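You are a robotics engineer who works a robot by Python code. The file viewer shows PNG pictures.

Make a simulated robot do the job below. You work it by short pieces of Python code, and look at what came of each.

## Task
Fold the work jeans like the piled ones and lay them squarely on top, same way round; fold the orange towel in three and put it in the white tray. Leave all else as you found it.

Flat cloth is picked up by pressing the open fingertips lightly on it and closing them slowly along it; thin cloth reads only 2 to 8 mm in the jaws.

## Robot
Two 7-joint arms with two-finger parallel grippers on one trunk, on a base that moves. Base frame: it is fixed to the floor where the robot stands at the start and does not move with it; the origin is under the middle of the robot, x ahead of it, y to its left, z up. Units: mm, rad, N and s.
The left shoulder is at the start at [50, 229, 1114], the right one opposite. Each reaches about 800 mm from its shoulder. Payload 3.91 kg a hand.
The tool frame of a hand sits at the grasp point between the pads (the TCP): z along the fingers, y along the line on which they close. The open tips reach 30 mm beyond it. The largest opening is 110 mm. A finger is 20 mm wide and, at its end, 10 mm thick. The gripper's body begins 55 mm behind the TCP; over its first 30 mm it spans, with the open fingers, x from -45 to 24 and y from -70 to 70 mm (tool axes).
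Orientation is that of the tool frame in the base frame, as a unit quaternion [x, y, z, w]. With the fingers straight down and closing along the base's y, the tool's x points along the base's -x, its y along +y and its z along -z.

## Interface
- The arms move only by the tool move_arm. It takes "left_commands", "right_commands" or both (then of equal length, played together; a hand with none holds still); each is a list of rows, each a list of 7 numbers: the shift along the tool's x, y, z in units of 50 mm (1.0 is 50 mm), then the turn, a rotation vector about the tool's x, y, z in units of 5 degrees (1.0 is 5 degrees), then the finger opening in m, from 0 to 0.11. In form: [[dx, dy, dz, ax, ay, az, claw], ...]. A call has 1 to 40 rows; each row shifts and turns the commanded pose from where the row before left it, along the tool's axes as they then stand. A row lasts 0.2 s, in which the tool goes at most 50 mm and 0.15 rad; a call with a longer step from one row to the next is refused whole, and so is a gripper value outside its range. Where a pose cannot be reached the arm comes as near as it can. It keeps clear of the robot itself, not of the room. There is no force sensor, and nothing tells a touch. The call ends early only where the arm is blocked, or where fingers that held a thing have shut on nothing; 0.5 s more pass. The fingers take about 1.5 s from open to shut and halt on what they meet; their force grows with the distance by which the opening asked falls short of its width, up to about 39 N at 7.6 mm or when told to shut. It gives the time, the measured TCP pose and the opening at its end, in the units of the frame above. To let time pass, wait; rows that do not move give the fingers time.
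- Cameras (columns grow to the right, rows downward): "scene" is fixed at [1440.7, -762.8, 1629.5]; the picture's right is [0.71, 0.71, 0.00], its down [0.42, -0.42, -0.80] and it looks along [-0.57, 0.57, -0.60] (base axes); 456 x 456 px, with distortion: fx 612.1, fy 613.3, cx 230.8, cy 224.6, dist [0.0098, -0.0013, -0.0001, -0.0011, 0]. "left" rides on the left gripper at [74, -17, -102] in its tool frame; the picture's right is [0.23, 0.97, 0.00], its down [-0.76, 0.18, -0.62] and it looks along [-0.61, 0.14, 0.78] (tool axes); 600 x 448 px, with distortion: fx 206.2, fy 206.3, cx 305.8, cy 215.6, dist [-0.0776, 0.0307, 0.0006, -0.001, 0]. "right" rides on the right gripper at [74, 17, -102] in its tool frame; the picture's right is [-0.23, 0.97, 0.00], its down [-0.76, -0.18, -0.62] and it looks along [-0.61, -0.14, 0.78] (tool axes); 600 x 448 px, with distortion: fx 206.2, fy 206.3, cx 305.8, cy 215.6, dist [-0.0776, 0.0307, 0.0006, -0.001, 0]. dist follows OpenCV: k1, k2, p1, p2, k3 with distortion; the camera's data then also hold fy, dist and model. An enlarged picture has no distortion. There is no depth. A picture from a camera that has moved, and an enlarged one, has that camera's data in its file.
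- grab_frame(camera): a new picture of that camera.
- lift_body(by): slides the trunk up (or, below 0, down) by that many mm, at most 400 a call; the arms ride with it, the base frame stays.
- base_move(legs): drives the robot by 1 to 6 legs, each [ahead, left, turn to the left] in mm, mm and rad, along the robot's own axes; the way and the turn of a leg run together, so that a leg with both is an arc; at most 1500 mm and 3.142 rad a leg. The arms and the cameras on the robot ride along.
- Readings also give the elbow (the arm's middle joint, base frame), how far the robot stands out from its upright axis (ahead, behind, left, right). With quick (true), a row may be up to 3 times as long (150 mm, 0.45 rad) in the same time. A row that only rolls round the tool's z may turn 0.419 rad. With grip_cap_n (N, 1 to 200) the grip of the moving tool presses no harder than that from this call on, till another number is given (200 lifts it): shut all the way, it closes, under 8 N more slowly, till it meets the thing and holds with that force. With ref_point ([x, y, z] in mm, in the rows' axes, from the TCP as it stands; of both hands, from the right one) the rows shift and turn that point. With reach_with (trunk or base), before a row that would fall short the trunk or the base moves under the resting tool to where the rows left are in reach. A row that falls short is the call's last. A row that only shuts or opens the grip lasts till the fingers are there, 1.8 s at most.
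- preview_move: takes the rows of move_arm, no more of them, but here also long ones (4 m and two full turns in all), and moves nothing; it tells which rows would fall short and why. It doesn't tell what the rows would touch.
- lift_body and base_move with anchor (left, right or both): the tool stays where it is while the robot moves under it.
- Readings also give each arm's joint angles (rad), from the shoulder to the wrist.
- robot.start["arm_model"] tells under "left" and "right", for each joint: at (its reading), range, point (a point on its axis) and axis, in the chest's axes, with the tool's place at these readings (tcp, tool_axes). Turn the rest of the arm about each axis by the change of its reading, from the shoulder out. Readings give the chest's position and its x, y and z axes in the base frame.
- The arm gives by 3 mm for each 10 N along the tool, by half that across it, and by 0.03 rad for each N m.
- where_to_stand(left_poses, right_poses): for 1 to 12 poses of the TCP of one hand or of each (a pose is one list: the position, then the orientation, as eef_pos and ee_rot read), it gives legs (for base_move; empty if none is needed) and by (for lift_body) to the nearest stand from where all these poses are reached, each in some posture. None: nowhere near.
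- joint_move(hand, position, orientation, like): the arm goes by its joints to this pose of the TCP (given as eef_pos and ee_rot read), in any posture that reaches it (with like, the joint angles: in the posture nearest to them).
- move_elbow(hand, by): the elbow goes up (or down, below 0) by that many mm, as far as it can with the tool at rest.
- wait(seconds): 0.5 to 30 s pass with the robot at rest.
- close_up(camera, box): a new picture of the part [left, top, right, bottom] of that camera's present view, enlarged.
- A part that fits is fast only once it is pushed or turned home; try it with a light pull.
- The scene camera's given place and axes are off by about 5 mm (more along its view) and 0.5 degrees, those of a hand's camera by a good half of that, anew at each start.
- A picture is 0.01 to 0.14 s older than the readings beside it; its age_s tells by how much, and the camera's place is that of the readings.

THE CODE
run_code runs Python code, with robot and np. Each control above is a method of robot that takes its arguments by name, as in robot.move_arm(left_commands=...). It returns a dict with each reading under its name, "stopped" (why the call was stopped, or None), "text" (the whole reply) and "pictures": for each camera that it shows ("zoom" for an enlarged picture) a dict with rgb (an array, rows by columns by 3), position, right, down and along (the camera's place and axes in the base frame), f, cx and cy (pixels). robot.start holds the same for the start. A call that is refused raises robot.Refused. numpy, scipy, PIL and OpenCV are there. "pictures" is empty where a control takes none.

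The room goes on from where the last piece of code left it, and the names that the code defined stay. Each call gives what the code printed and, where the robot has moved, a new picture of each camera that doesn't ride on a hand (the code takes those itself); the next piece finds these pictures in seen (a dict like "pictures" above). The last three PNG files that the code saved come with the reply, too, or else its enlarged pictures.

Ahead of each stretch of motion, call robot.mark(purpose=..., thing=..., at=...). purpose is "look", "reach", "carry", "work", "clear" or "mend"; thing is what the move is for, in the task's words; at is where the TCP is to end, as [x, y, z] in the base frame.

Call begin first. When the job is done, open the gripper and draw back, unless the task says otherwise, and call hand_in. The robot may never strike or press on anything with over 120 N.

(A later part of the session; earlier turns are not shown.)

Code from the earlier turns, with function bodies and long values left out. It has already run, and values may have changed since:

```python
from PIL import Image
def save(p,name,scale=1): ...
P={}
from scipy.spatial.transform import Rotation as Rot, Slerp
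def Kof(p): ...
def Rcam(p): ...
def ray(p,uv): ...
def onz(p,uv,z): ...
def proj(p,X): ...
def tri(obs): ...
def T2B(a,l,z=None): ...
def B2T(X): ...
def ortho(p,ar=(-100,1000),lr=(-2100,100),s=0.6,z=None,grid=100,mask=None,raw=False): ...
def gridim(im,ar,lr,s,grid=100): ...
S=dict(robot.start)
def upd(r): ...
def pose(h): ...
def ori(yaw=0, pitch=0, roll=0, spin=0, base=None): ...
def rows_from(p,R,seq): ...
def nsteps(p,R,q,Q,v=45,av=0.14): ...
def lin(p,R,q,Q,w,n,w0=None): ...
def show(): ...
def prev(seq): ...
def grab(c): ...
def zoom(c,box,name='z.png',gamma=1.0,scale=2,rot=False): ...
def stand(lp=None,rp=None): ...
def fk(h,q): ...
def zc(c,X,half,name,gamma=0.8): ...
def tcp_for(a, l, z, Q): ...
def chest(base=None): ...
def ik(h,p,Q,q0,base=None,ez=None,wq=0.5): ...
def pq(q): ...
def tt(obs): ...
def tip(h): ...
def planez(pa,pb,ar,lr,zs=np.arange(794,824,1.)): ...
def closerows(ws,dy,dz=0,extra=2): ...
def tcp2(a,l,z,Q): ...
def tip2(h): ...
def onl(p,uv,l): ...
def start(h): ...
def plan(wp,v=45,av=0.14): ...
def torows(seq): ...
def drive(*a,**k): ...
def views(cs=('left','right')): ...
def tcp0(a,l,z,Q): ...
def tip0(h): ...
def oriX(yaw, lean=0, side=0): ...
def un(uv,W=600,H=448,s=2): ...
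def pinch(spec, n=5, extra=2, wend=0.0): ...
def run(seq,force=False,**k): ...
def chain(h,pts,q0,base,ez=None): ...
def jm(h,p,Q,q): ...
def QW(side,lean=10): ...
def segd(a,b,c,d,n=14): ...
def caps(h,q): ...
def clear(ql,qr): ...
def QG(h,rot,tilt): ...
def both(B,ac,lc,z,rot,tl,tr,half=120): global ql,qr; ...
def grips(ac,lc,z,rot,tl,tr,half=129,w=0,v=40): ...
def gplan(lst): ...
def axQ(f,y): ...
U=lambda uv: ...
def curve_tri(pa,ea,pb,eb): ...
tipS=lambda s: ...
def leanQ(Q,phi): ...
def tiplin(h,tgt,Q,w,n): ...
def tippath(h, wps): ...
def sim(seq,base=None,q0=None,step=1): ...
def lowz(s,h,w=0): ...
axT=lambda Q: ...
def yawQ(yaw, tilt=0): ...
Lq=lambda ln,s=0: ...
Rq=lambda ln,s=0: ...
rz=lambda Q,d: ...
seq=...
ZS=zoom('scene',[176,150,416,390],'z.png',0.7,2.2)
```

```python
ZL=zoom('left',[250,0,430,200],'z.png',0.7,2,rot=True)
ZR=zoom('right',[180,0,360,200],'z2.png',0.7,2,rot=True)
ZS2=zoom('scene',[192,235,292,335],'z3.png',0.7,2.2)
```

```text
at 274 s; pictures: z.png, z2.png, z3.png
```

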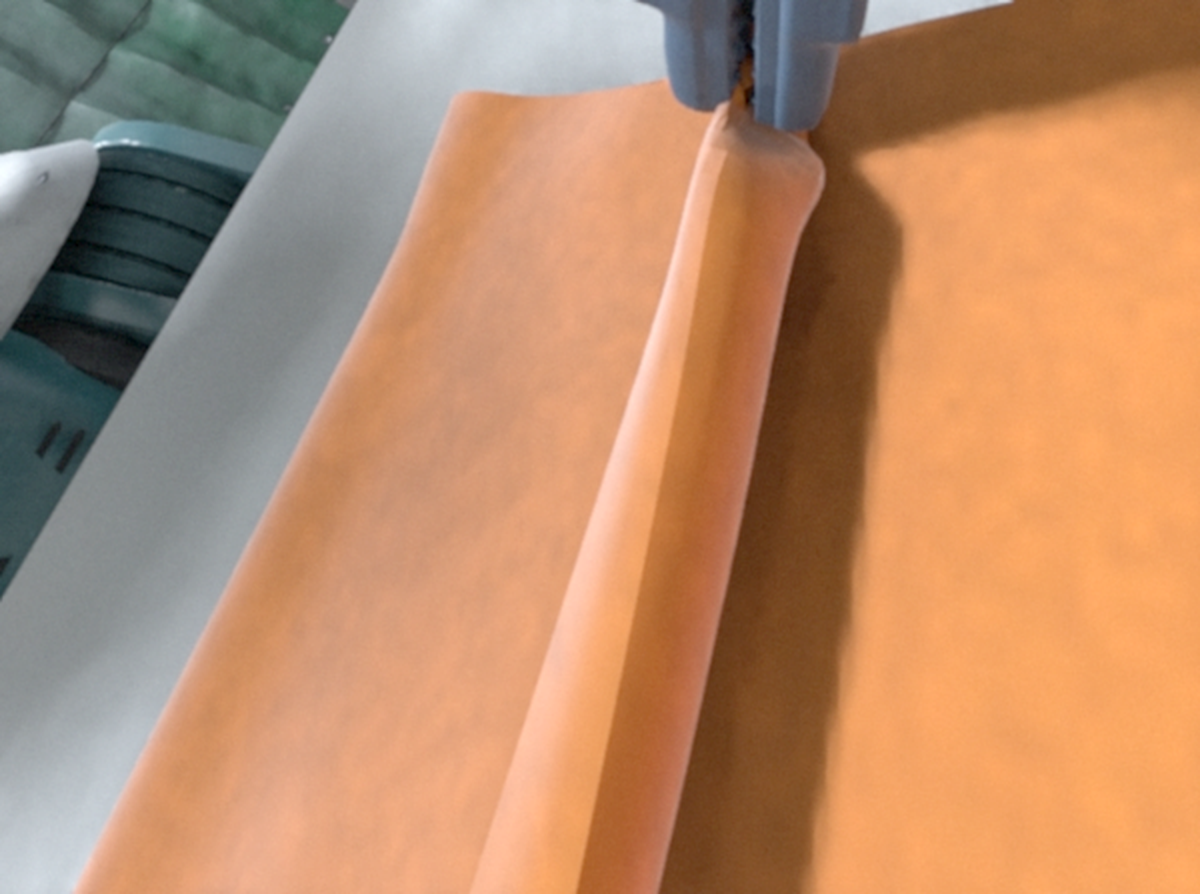

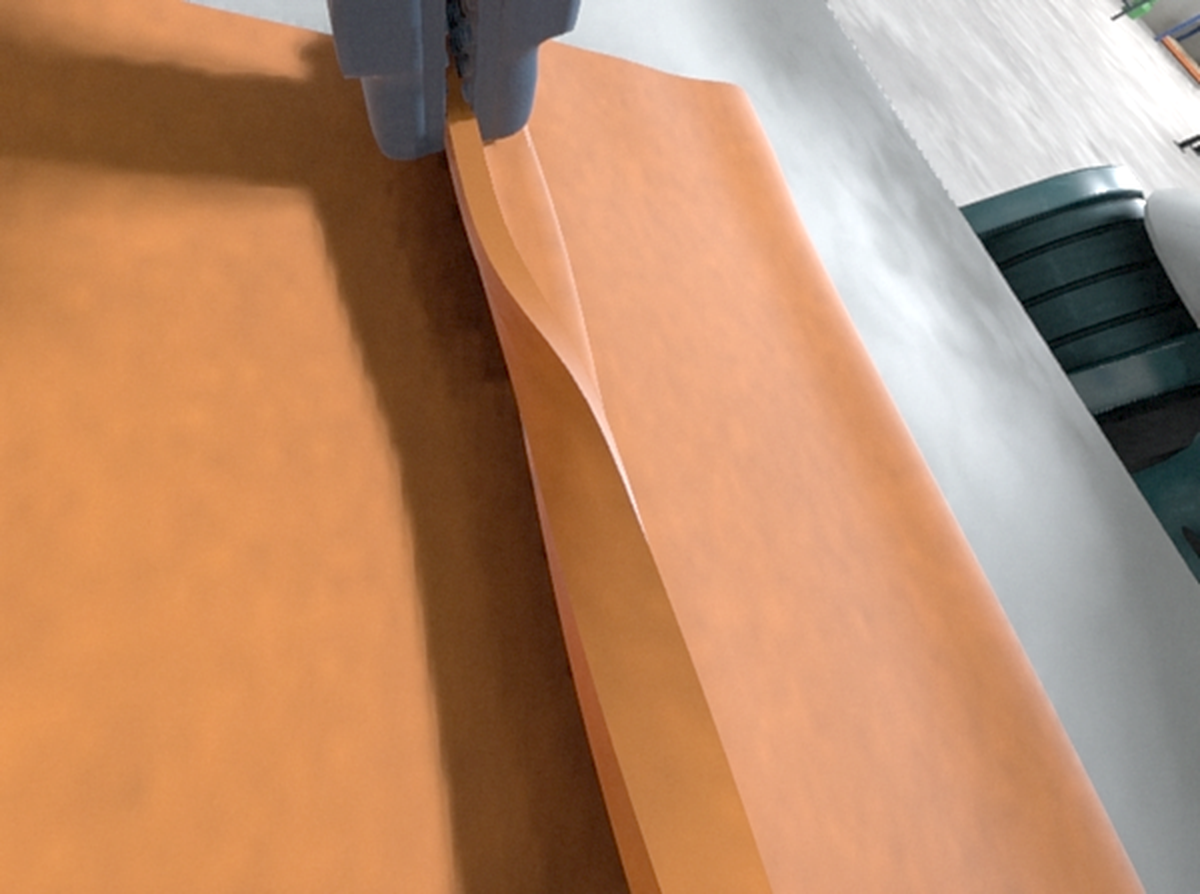

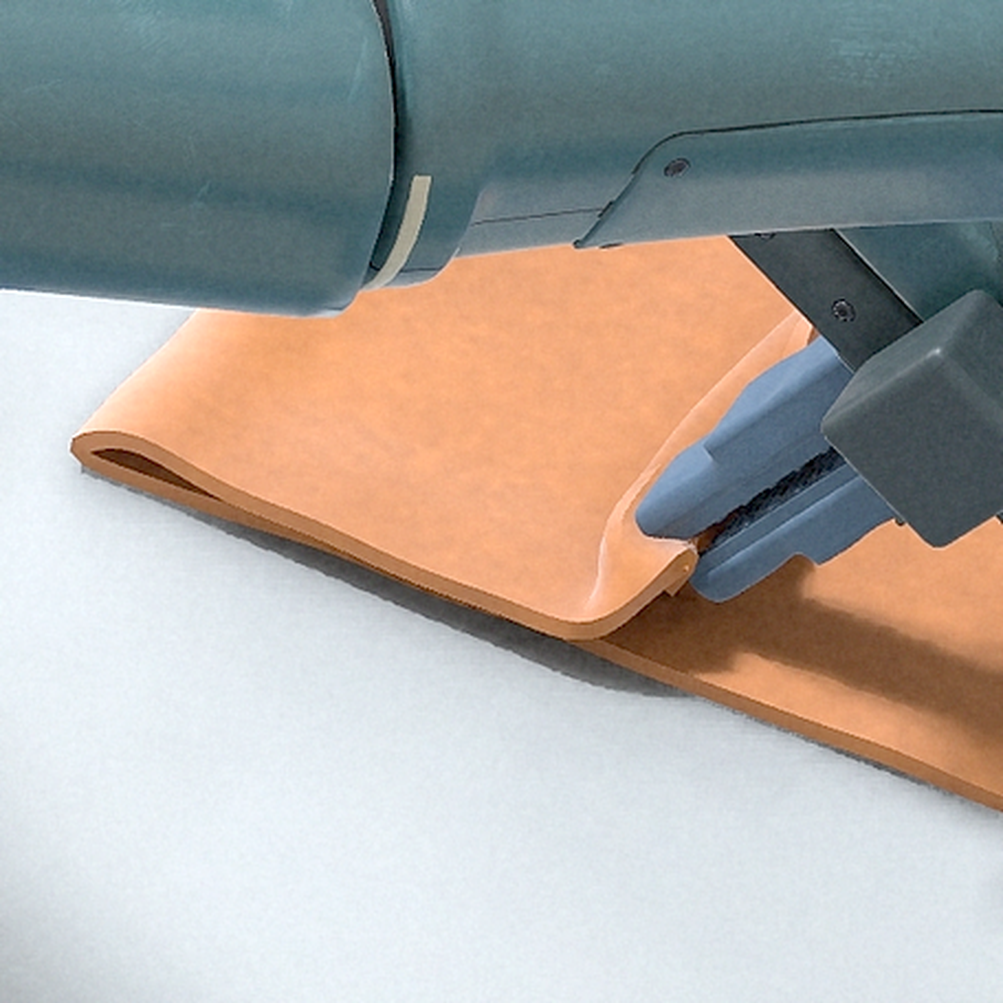

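```python
seq={'right':tippath('right',[((212,-757.5,893),rz(Rq(-36),-3),0,3),((242,-759.5,822),rz(Rq(-42),-3),0,4)]),
'left':tippath('left',[((219,-511.5,890),rz(Lq(-36),-3),0,3),((249,-513.5,822),rz(Lq(-42),-3),0,4)])}
print([lowz(seq[h][-1],h,3) for h in seq])
run(seq)
ZS=zoom('scene',[176,150,416,390],'z.png',0.7,2.2)
ortho(ZS,(80,520),(-840,-440),2,z=806,grid=50).save('o.png')
ZS2=zoom('scene',[182,235,282,335],'z3.png',0.7,2.2)
```

```text
[(838, 884, np.float64(814.3)), (838, 884, np.float64(814.3))]
right err [-0.6  0.2 -0.9] [-0.1  0.2 -0. ] w 2.6 q [1.38, 0.52, -1.68, 1.31, -1.13, 1.82, -0.7]
left err [ 0.5 -0.1 -1.1] [-0.  -0.1 -0.1] w 2.6 q [1.54, 0.22, -1.99, 1.13, -0.89, 1.7, -0.81]
at 276 s; pictures: scene, z.png, o.png, z3.png
```

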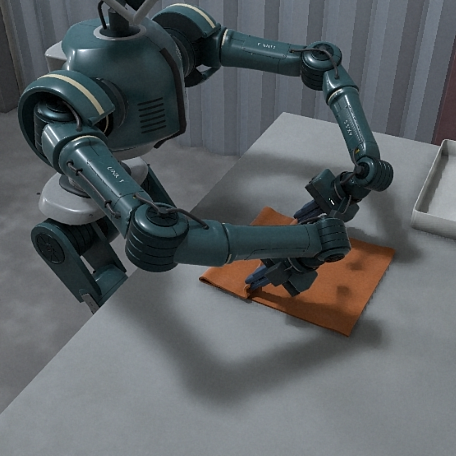

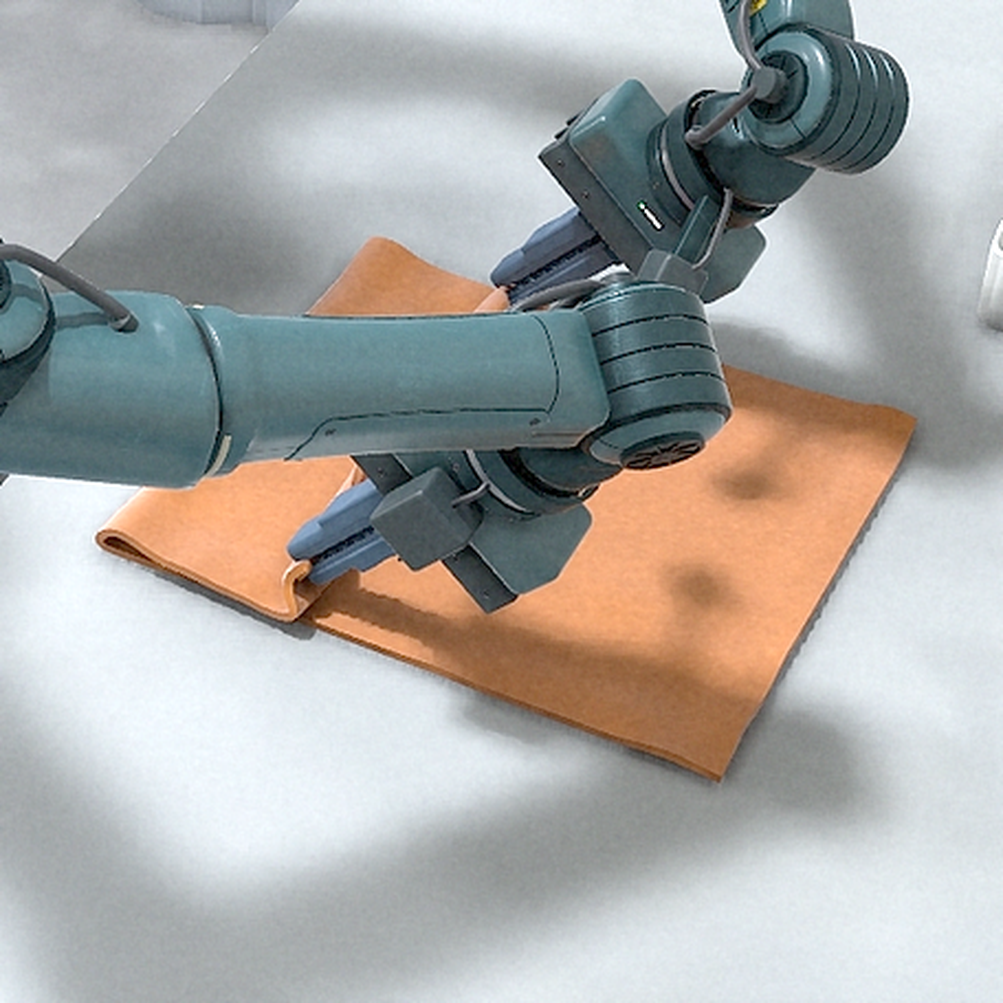

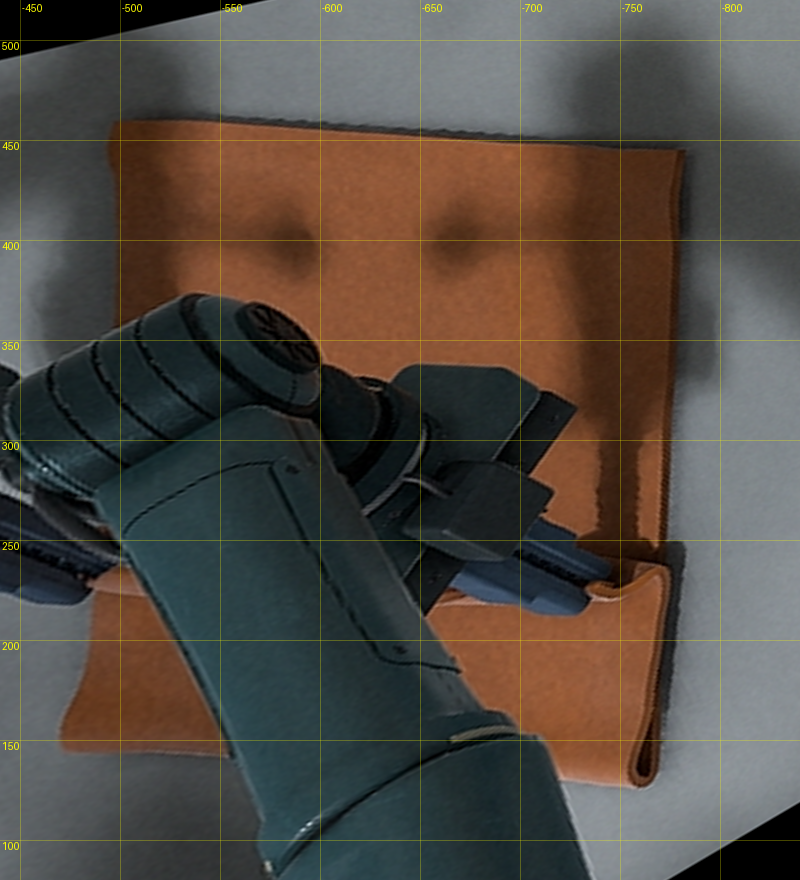

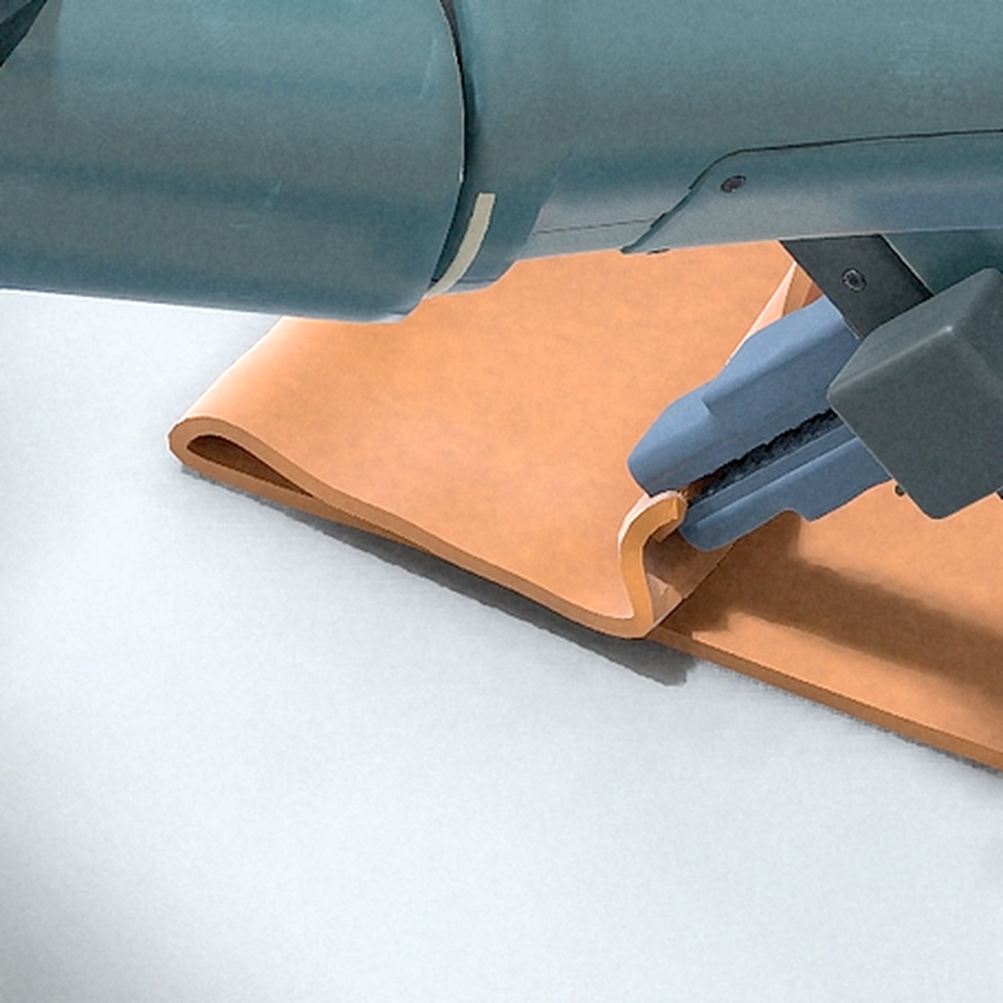

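```python
robot.mark(purpose='mend',thing='orange towel, near fold',at=T2B(258,-637,845).tolist())
seq={'right':tippath('right',[((190,-756,895),rz(Rq(-32),-3),0,2),((118,-753,945),rz(Rq(-25),-3),0,3),((140,-754,938),rz(Rq(-27),-3),0,1),((255,-760,821),rz(Rq(-38),-3),0,7)]),
'left':tippath('left',[((197,-510,893),rz(Lq(-32),-3),0,2),((129,-507,939),rz(Lq(-25),-3),0,3),((151,-508,932),rz(Lq(-27),-3),0,1),((261,-514,821),rz(Lq(-38),-3),0,7)])}
run(seq)
ZS=zoom('scene',[176,150,416,390],'z.png',0.7,2.2)
ortho(ZS,(80,520),(-840,-440),2,z=806,grid=50).save('o.png')
ZS2=zoom('scene',[182,235,282,335],'z3.png',0.7,2.2)
```

```text
right err [-0.5  0.3 -1.1] [-0.2 -0.1  0. ] w 2.6 q [1.37, 0.52, -1.66, 1.31, -1.2, 1.79, -0.71]
left err [ 0.5  0.6 -0.5] [ 0.2  0.2 -0.1] w 2.6 q [1.55, 0.23, -1.98, 1.15, -0.94, 1.66, -0.81]
at 279 s; pictures: scene, z.png, o.png, z3.png
```

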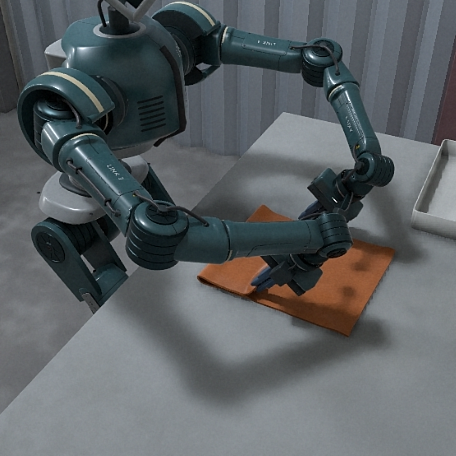

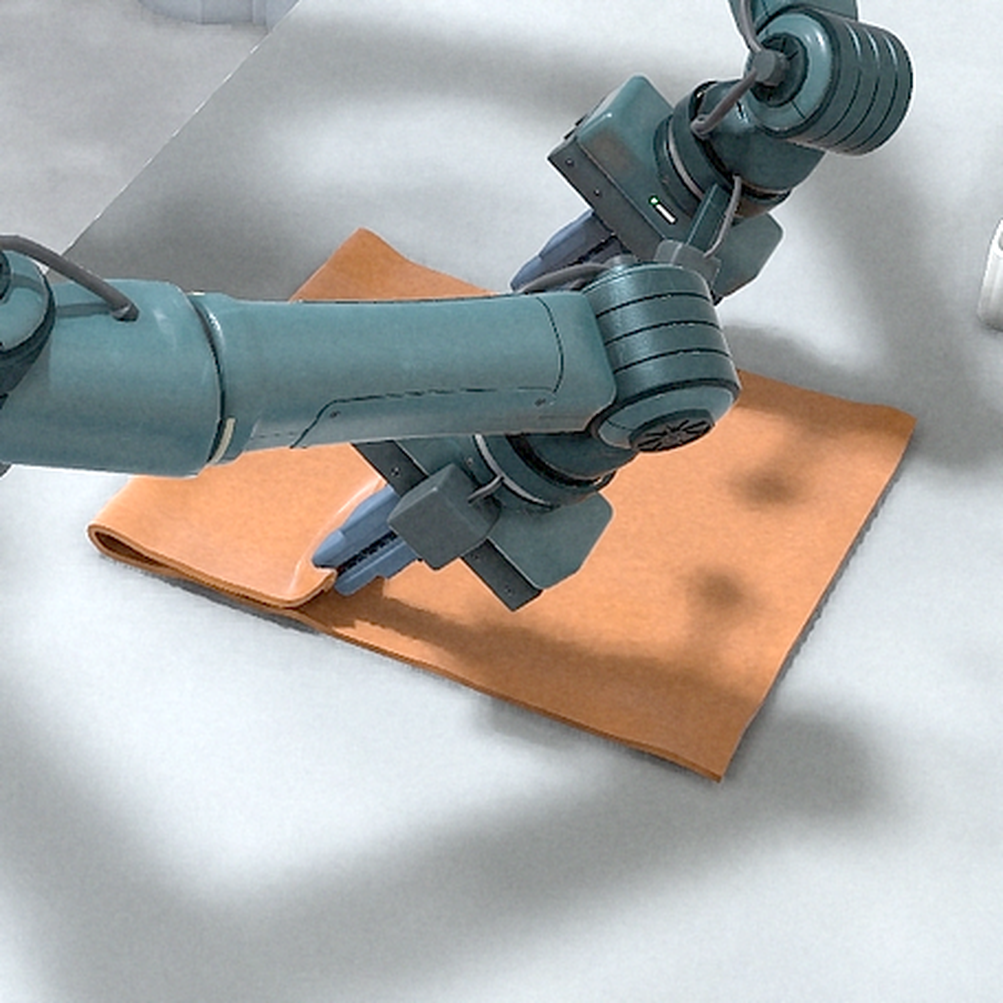

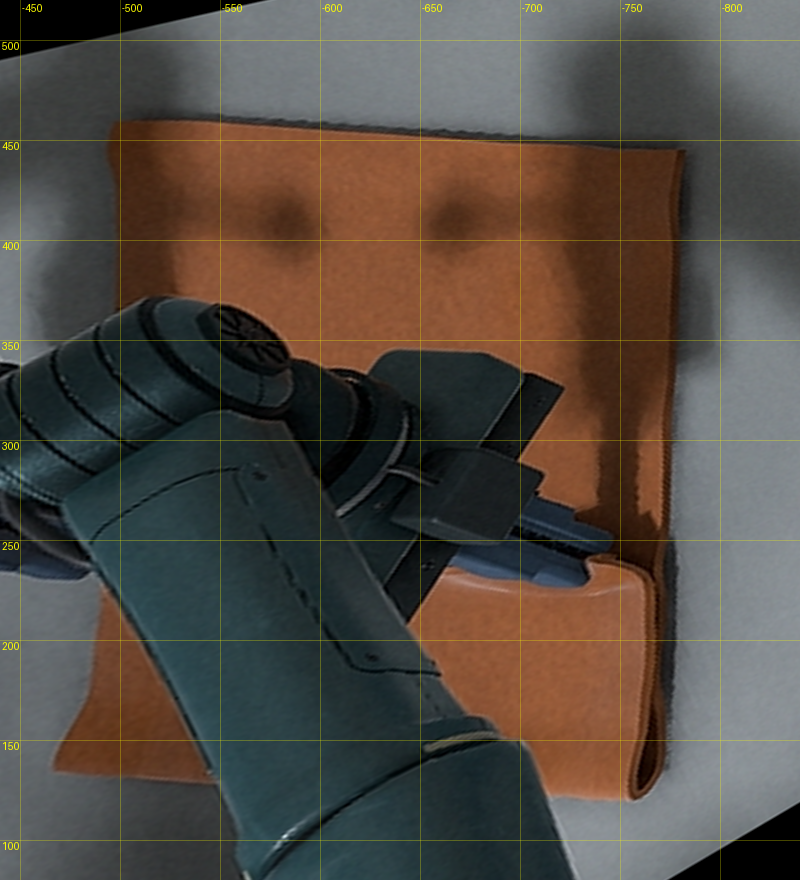

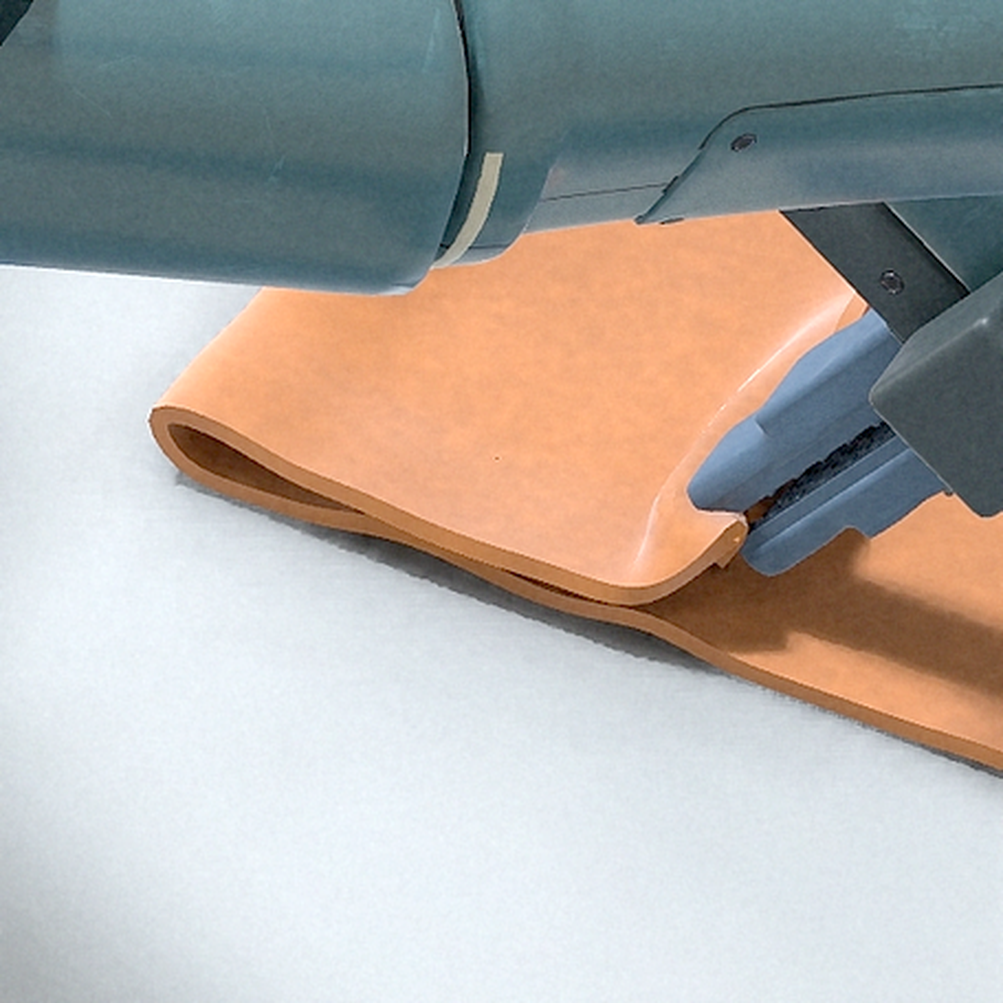

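```python
ql0=np.array(S['left_joint angles']);qr0=np.array(S['right_joint angles'])
for base in[None,(-150.6,-596.7,.3,1060),(-140,-650,0,1115),(-140,-650,-3,1115)]:
    print(base)
    for h,Qf,q0,(a,l) in[('left',Lq,ql0,(465,-522)),('right',Rq,qr0,(447,-778))]:
        Q=rz(Qf(-4),-3);q,e,el=ik(h,tcp0(a,l,800,Q),Q,q0,base);print(' ',h,pq(q),round(e,1))
    for ln in(10,20,30):
      for h,Qf,q0,(a,l) in[('left',Lq,ql0,(172,-506)),('right',Rq,qr0,(157,-762))]:
        Q=rz(Qf(ln),-3);q,e,el=ik(h,tcp0(a,l,828,Q),Q,q0,base);print('   end',ln,h,pq(q),round(e,1))
```

```text
None
  left [1.47, -0.13, -2.07, 0.29, -1.1, 1.41, -1.24] 0.0
  right [1.46, 0.33, -1.72, 0.85, -1.49, 1.42, -1.0] 0.0
   end 10 left [1.73, 0.53, -2.02, 2.32, -1.9, 1.24, 0.22] 0.0
   end 10 right [1.31, 0.91, -1.64, 2.47, -2.06, 1.54, 0.06] 0.0
   end 20 left [1.65, 0.53, -2.01, 2.42, -2.17, 1.38, 0.38] 0.0
   end 20 right [1.99, 0.58, -2.41, 2.5, -2.17, 1.09, 0.52] 14.5
   end 30 left [1.52, 0.51, -2.01, 2.5, -2.45, 1.56, 0.48] 0.0
   end 30 right [1.94, 0.4, -2.45, 2.5, -2.35, 1.22, 0.78] 32.9
(-150.6, -596.7, 0.3, 1060)
  left [1.6, -0.07, -2.04, 0.44, -1.1, 1.47, -1.16] 0.0
  right [1.55, 0.37, -1.68, 0.91, -1.47, 1.52, -0.97] 0.0
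   end 10 left [1.72, 0.59, -1.77, 2.35, -1.74, 1.42, 0.14] 0.0
   end 10 right [1.48, 0.92, -1.55, 2.5, -1.82, 1.6, 0.06] 0.9
   end 20 left [1.63, 0.58, -1.73, 2.46, -1.98, 1.54, 0.28] 0.0
   end 20 right [2.28, 0.58, -2.39, 2.5, -1.79, 1.0, 0.33] 25.9
   end 30 left [1.94, 0.39, -2.06, 2.5, -2.08, 1.36, 0.57] 11.3
   end 30 right [2.3, 0.37, -2.43, 2.5, -1.93, 0.99, 0.59] 48.7
(-140, -650, 0, 1115)
  left [1.56, 0.13, -2.04, 0.69, -1.17, 1.33, -1.12] 0.0
  right [1.46, 0.25, -1.71, 0.88, -1.5, 1.43, -0.89] 0.0
   end 10 left [1.55, 0.81, -1.86, 2.43, -1.99, 1.39, 0.06] 0.0
   end 10 right [1.26, 0.68, -1.58, 2.43, -2.06, 1.66, 0.21] 0.0
   end 20 left [1.81, 0.67, -2.2, 2.5, -2.18, 1.24, 0.34] 8.5
   end 20 right [1.43, 0.61, -1.83, 2.5, -2.23, 1.61, 0.42] 3.7
   end 30 left [2.0, 0.35, -2.46, 2.5, -2.37, 1.13, 0.75] 28.2
   end 30 right [1.86, 0.23, -2.28, 2.5, -2.26, 1.38, 0.91] 17.9
(-140, -650, -3, 1115)
  left [1.58, 0.24, -2.04, 0.82, -1.19, 1.3, -1.06] 0.0
  right [1.46, 0.14, -1.73, 0.76, -1.48, 1.43, -0.96] 0.0
   end 10 left [1.57, 0.87, -1.89, 2.48, -2.01, 1.39, 0.09] 0.0
   end 10 right [1.27, 0.63, -1.59, 2.39, -2.05, 1.65, 0.18] 0.0
   end 20 left [2.01, 0.56, -2.41, 2.5, -2.15, 1.06, 0.47] 17.5
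   end 20 right [1.21, 0.6, -1.63, 2.48, -2.3, 1.75, 0.26] 0.0
   end 30 left [2.05, 0.29, -2.53, 2.5, -2.34, 1.08, 0.84] 37.0
   end 30 right [1.68, 0.35, -2.13, 2.5, -2.34, 1.52, 0.72] 10.1
at 279 s; pictures: none, as the robot has not moved
```

```python
QLf=rz(Lq(-3),-3);QRf=rz(Rq(-4),-3)
seq={'right':tippath('right',[((266,-760.5,822),rz(Rq(-36),-3),.02,3),((305,-763,824),rz(Rq(-30),-3),.022,3),((380,-770,860),rz(Rq(-15),-3),.036,3),((445,-777,838),QRf,.036,3)]),
'left':tippath('left',[((272,-514.5,822),rz(Lq(-36),-3),.02,3),((318,-517,824),rz(Lq(-30),-3),.022,3),((395,-520,860),rz(Lq(-15),-3),.036,3),((460,-522,838),QLf,.036,3)])}
t=dict(seq);t={h:seq[h]+[(tcp0(*({'left':(465,-522),'right':(447,-778)}[h]),799,seq[h][-1][1]),seq[h][-1][1],.036)] for h in seq}
print(prev(t)['text'])
robot.mark(purpose='reach',thing='orange towel, far corners',at=T2B(456,-650,830).tolist())
run(seq)
ZS=zoom('scene',[176,150,416,390],'z.png',0.7,2.2)
ortho(ZS,(80,520),(-840,-440),2,z=806,grid=50).save('o.png');views()
```

```text
every row is in reach
every row is in reach
right err [ 0.2 -0.5 -1.1] [-0.1  0.2 -0.3] w 35.7 q [1.51, 0.36, -1.67, 0.92, -1.5, 1.49, -0.97]
left err [ 0.2  0.6 -0.8] [-0.2 -0.  -0.1] w 35.7 q [1.59, -0.0, -2.01, 0.58, -1.16, 1.41, -1.09]
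at 282 s; pictures: scene, o.png, left.png, right.png
```

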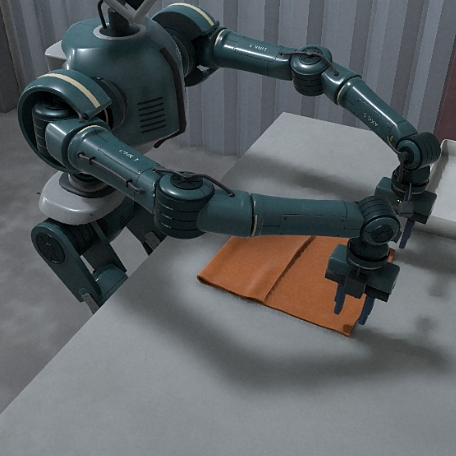

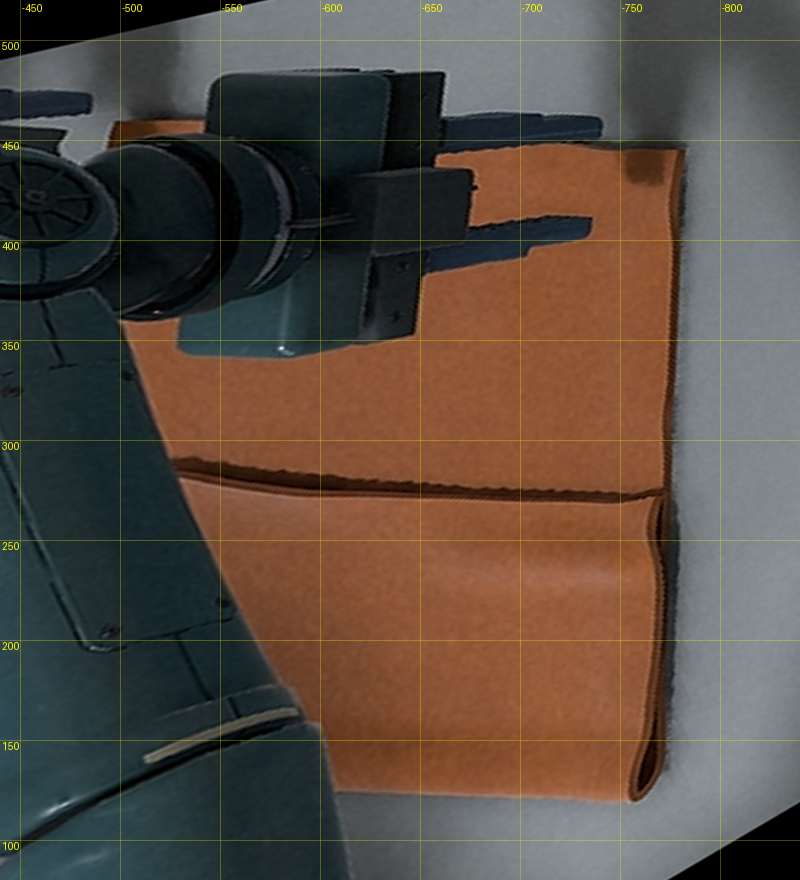

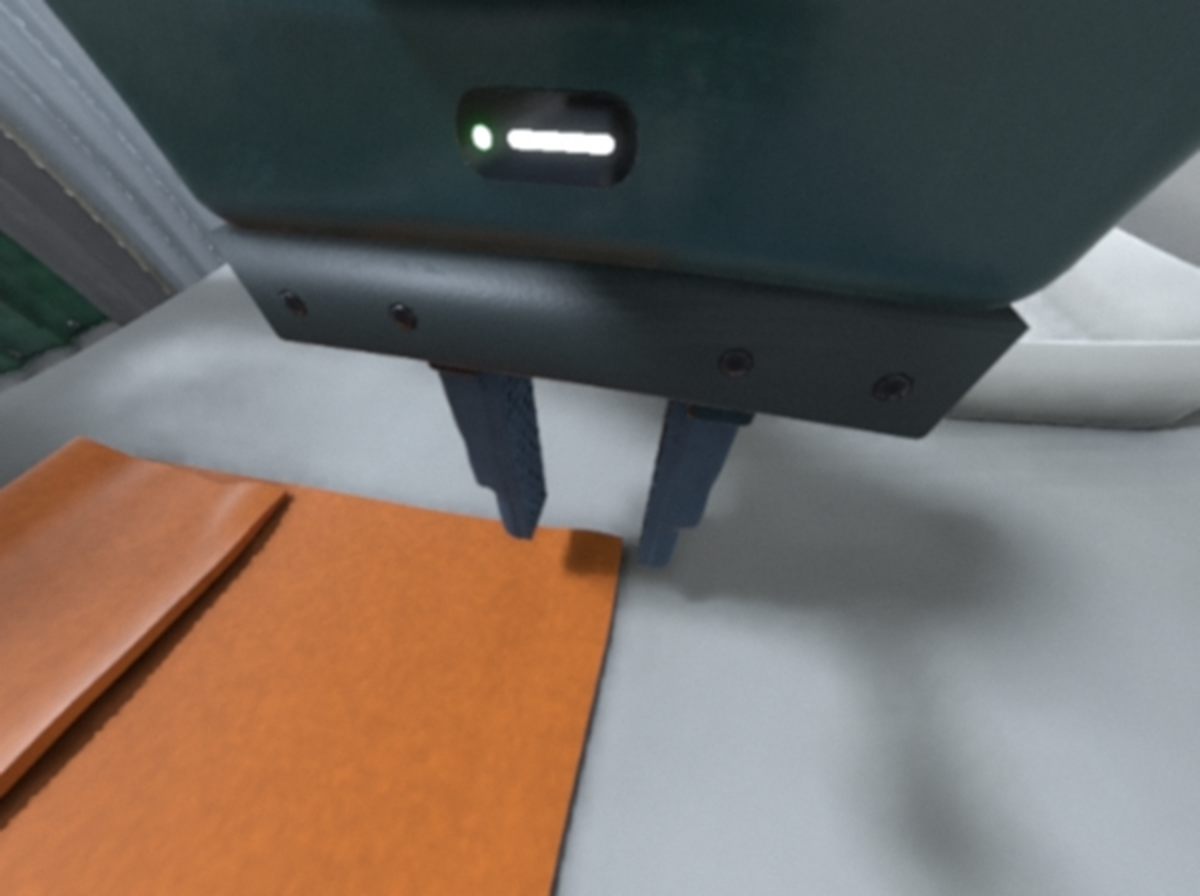

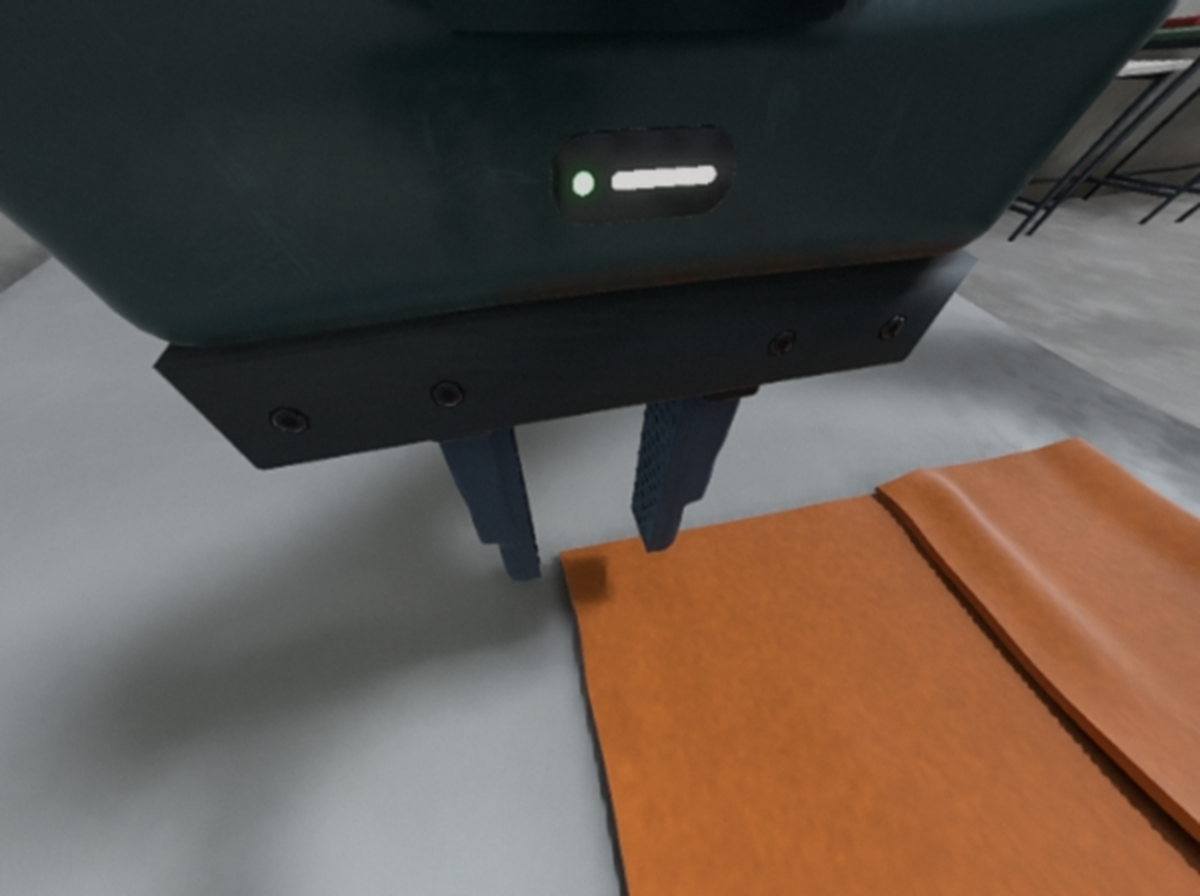

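```python
ZL=zoom('left',[230,100,390,240],'z.png',1.0,2,rot=True);ZR=zoom('right',[230,100,390,240],'z.png',1.0,2,rot=True)
a_=ortho(ZL,(410,510),(-570,-470),5,z=803.5,grid=10);b_=ortho(ZR,(400,500),(-830,-730),5,z=803.5,grid=10)
im=Image.new('RGB',(1010,500));im.paste(a_,(0,0));im.paste(b_,(510,0));im.save('o.png')
a_=ortho(P['left'],(100,520),(-670,-450),2.2,z=807,grid=50);b_=ortho(P['right'],(100,520),(-840,-620),2.2,z=807,grid=50)
im=Image.new('RGB',(980,924));im.paste(a_,(0,0));im.paste(b_,(494,0));im.save('o2.png')
ZS2=zoom('scene',[226,215,346,335],'z3.png',0.7,2.2)
```

```text
at 282 s; pictures: o.png, o2.png, z3.png
```

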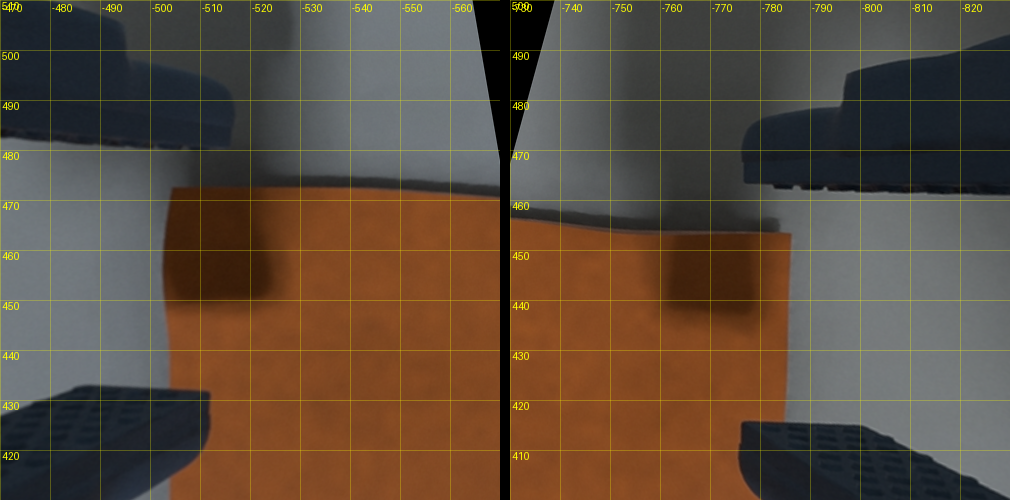

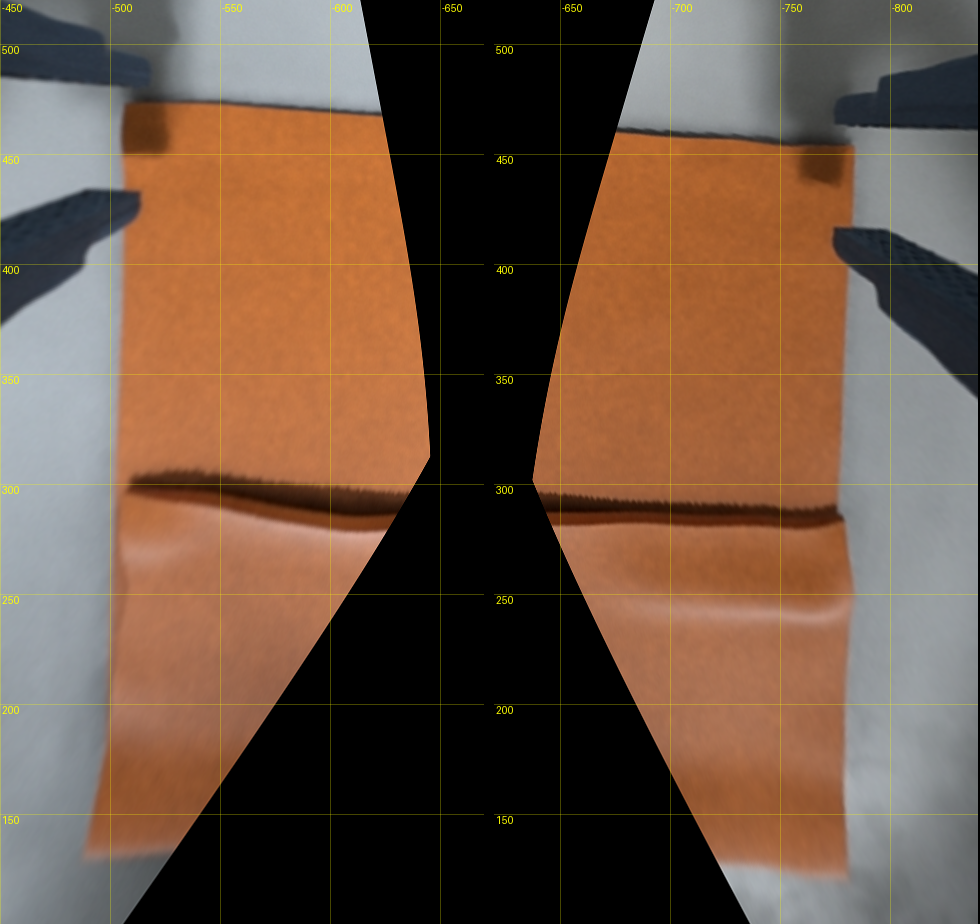

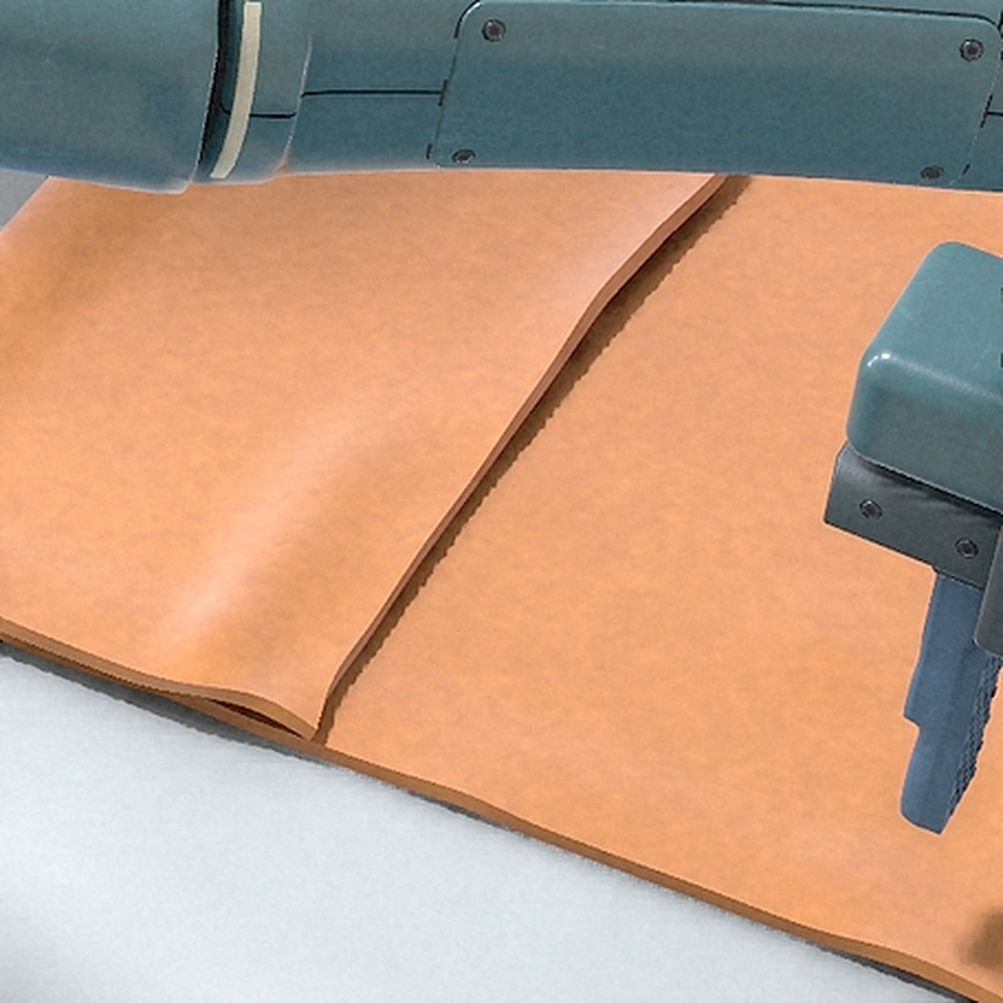

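```python
QLf=rz(Lq(-4.5),-2);QRf=rz(Rq(-5),-2)
seq={'left':tippath('left',[((466,-517.5,812),QLf,.027,2),((466,-517.5,798.5),QLf,.027,2)]),'right':tippath('right',[((447,-772.5,812),QRf,.027,2),((447,-772.5,798.5),QRf,.027,2)])}
run(seq);print(tip0('left'),tip0('right'))
ZL=zoom('left',[250,120,360,220],'z.png',0.8,1,rot=True);ZR=zoom('right',[250,120,360,220],'z2.png',0.8,1,rot=True)
```

```text
left err [0.9 0.4 4.5] [ 0.1 -0.2  0.1] w 26.7 q [1.48, -0.16, -2.15, 0.22, -1.01, 1.44, -1.26]
right err [-0.4 -0.3  1.1] [-0.2  0.3 -0.2] w 26.7 q [1.46, 0.31, -1.7, 0.82, -1.49, 1.45, -1.03]
[ 467. -517.  803.] [ 446.7 -772.7  799.6]
at 285 s; pictures: scene, z.png, z2.png
```

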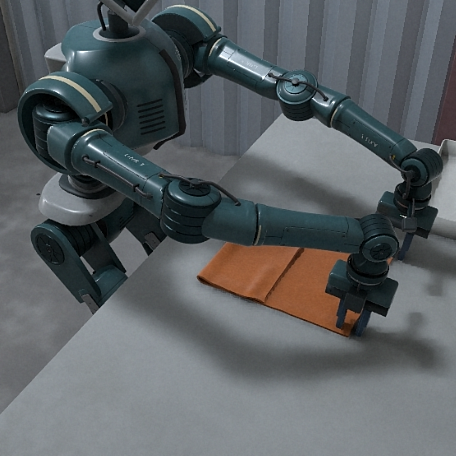

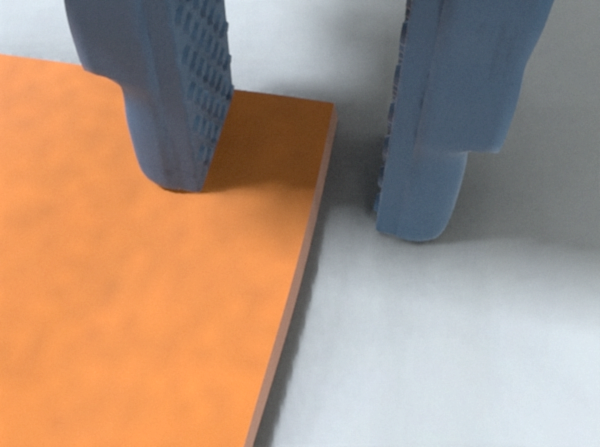

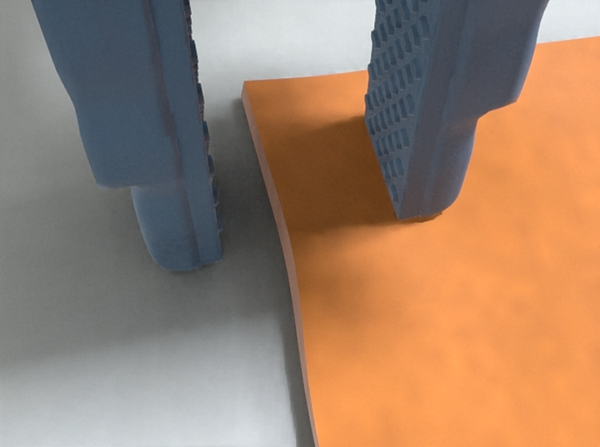

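```python
pinch({'left':((-11.5,.4,2),.027),'right':((-11.5,.4,-.5),.027)},n=5,extra=3)
ZL=zoom('left',[250,120,360,220],'z.png',0.8,1,rot=True);ZR=zoom('right',[250,120,360,220],'z2.png',0.8,1,rot=True)
```

```text
left err [ 1.8 -0.4  4.2] [0.1 0.1 0.1] w 6.4 q [1.56, -0.04, -2.15, 0.52, -1.02, 1.36, -1.13]
right err [1.  0.4 3.6] [-0.2  0.3 -0.2] w 7.0 q [1.47, 0.35, -1.7, 0.91, -1.49, 1.45, -0.98]
at 287 s; pictures: scene, z.png, z2.png
```

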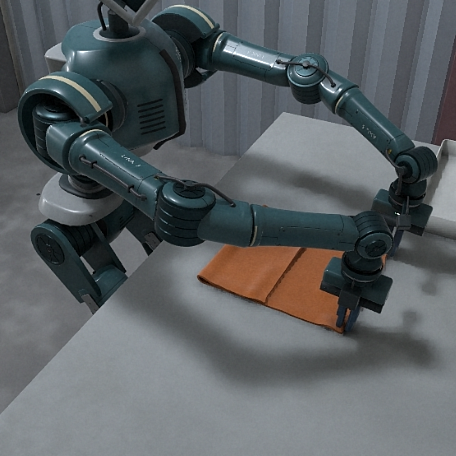

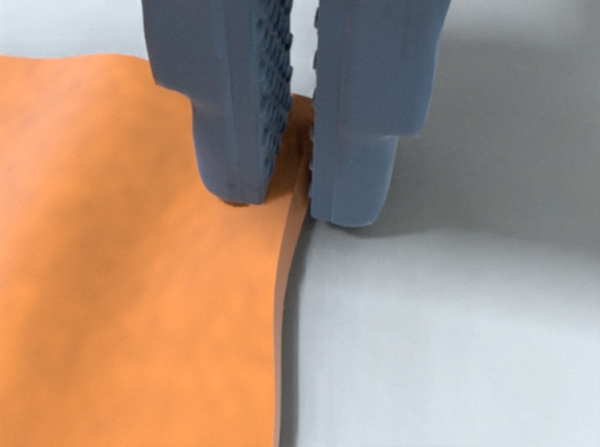

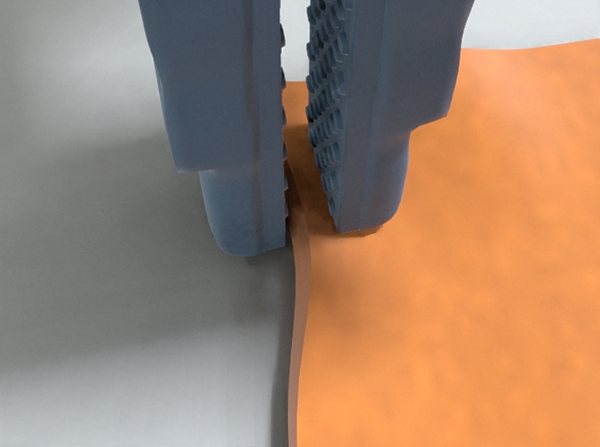

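```python
robot.mark(purpose='work',thing='orange towel, fold the far third',at=T2B(155,-634,850).tolist())
seq={'left':tippath('left',[((452,-517,822),QLf,0,2)]),'right':tippath('right',[((433,-772,820),QRf,0,2)])}
try: run(seq)
except RuntimeError as e: print(e)
ZL=zoom('left',[230,100,390,240],'z.png',0.8,1.4,rot=True);ZR=zoom('right',[230,100,390,240],'z2.png',0.8,1.4,rot=True)
ZS2=zoom('scene',[300,270,390,360],'z3.png',0.7,2)
```

```text
left err [0.9 0.7 0.4] [-0.   0.1  0.1] w 2.6 q [1.62, -0.0, -2.15, 0.61, -1.02, 1.36, -1.1]
right err [ 0.1 -0.5 -0.4] [-0.   0.1 -0.3] w 2.6 q [1.5, 0.38, -1.7, 0.96, -1.49, 1.48, -0.95]
at 288 s; pictures: scene, z.png, z2.png, z3.png
```

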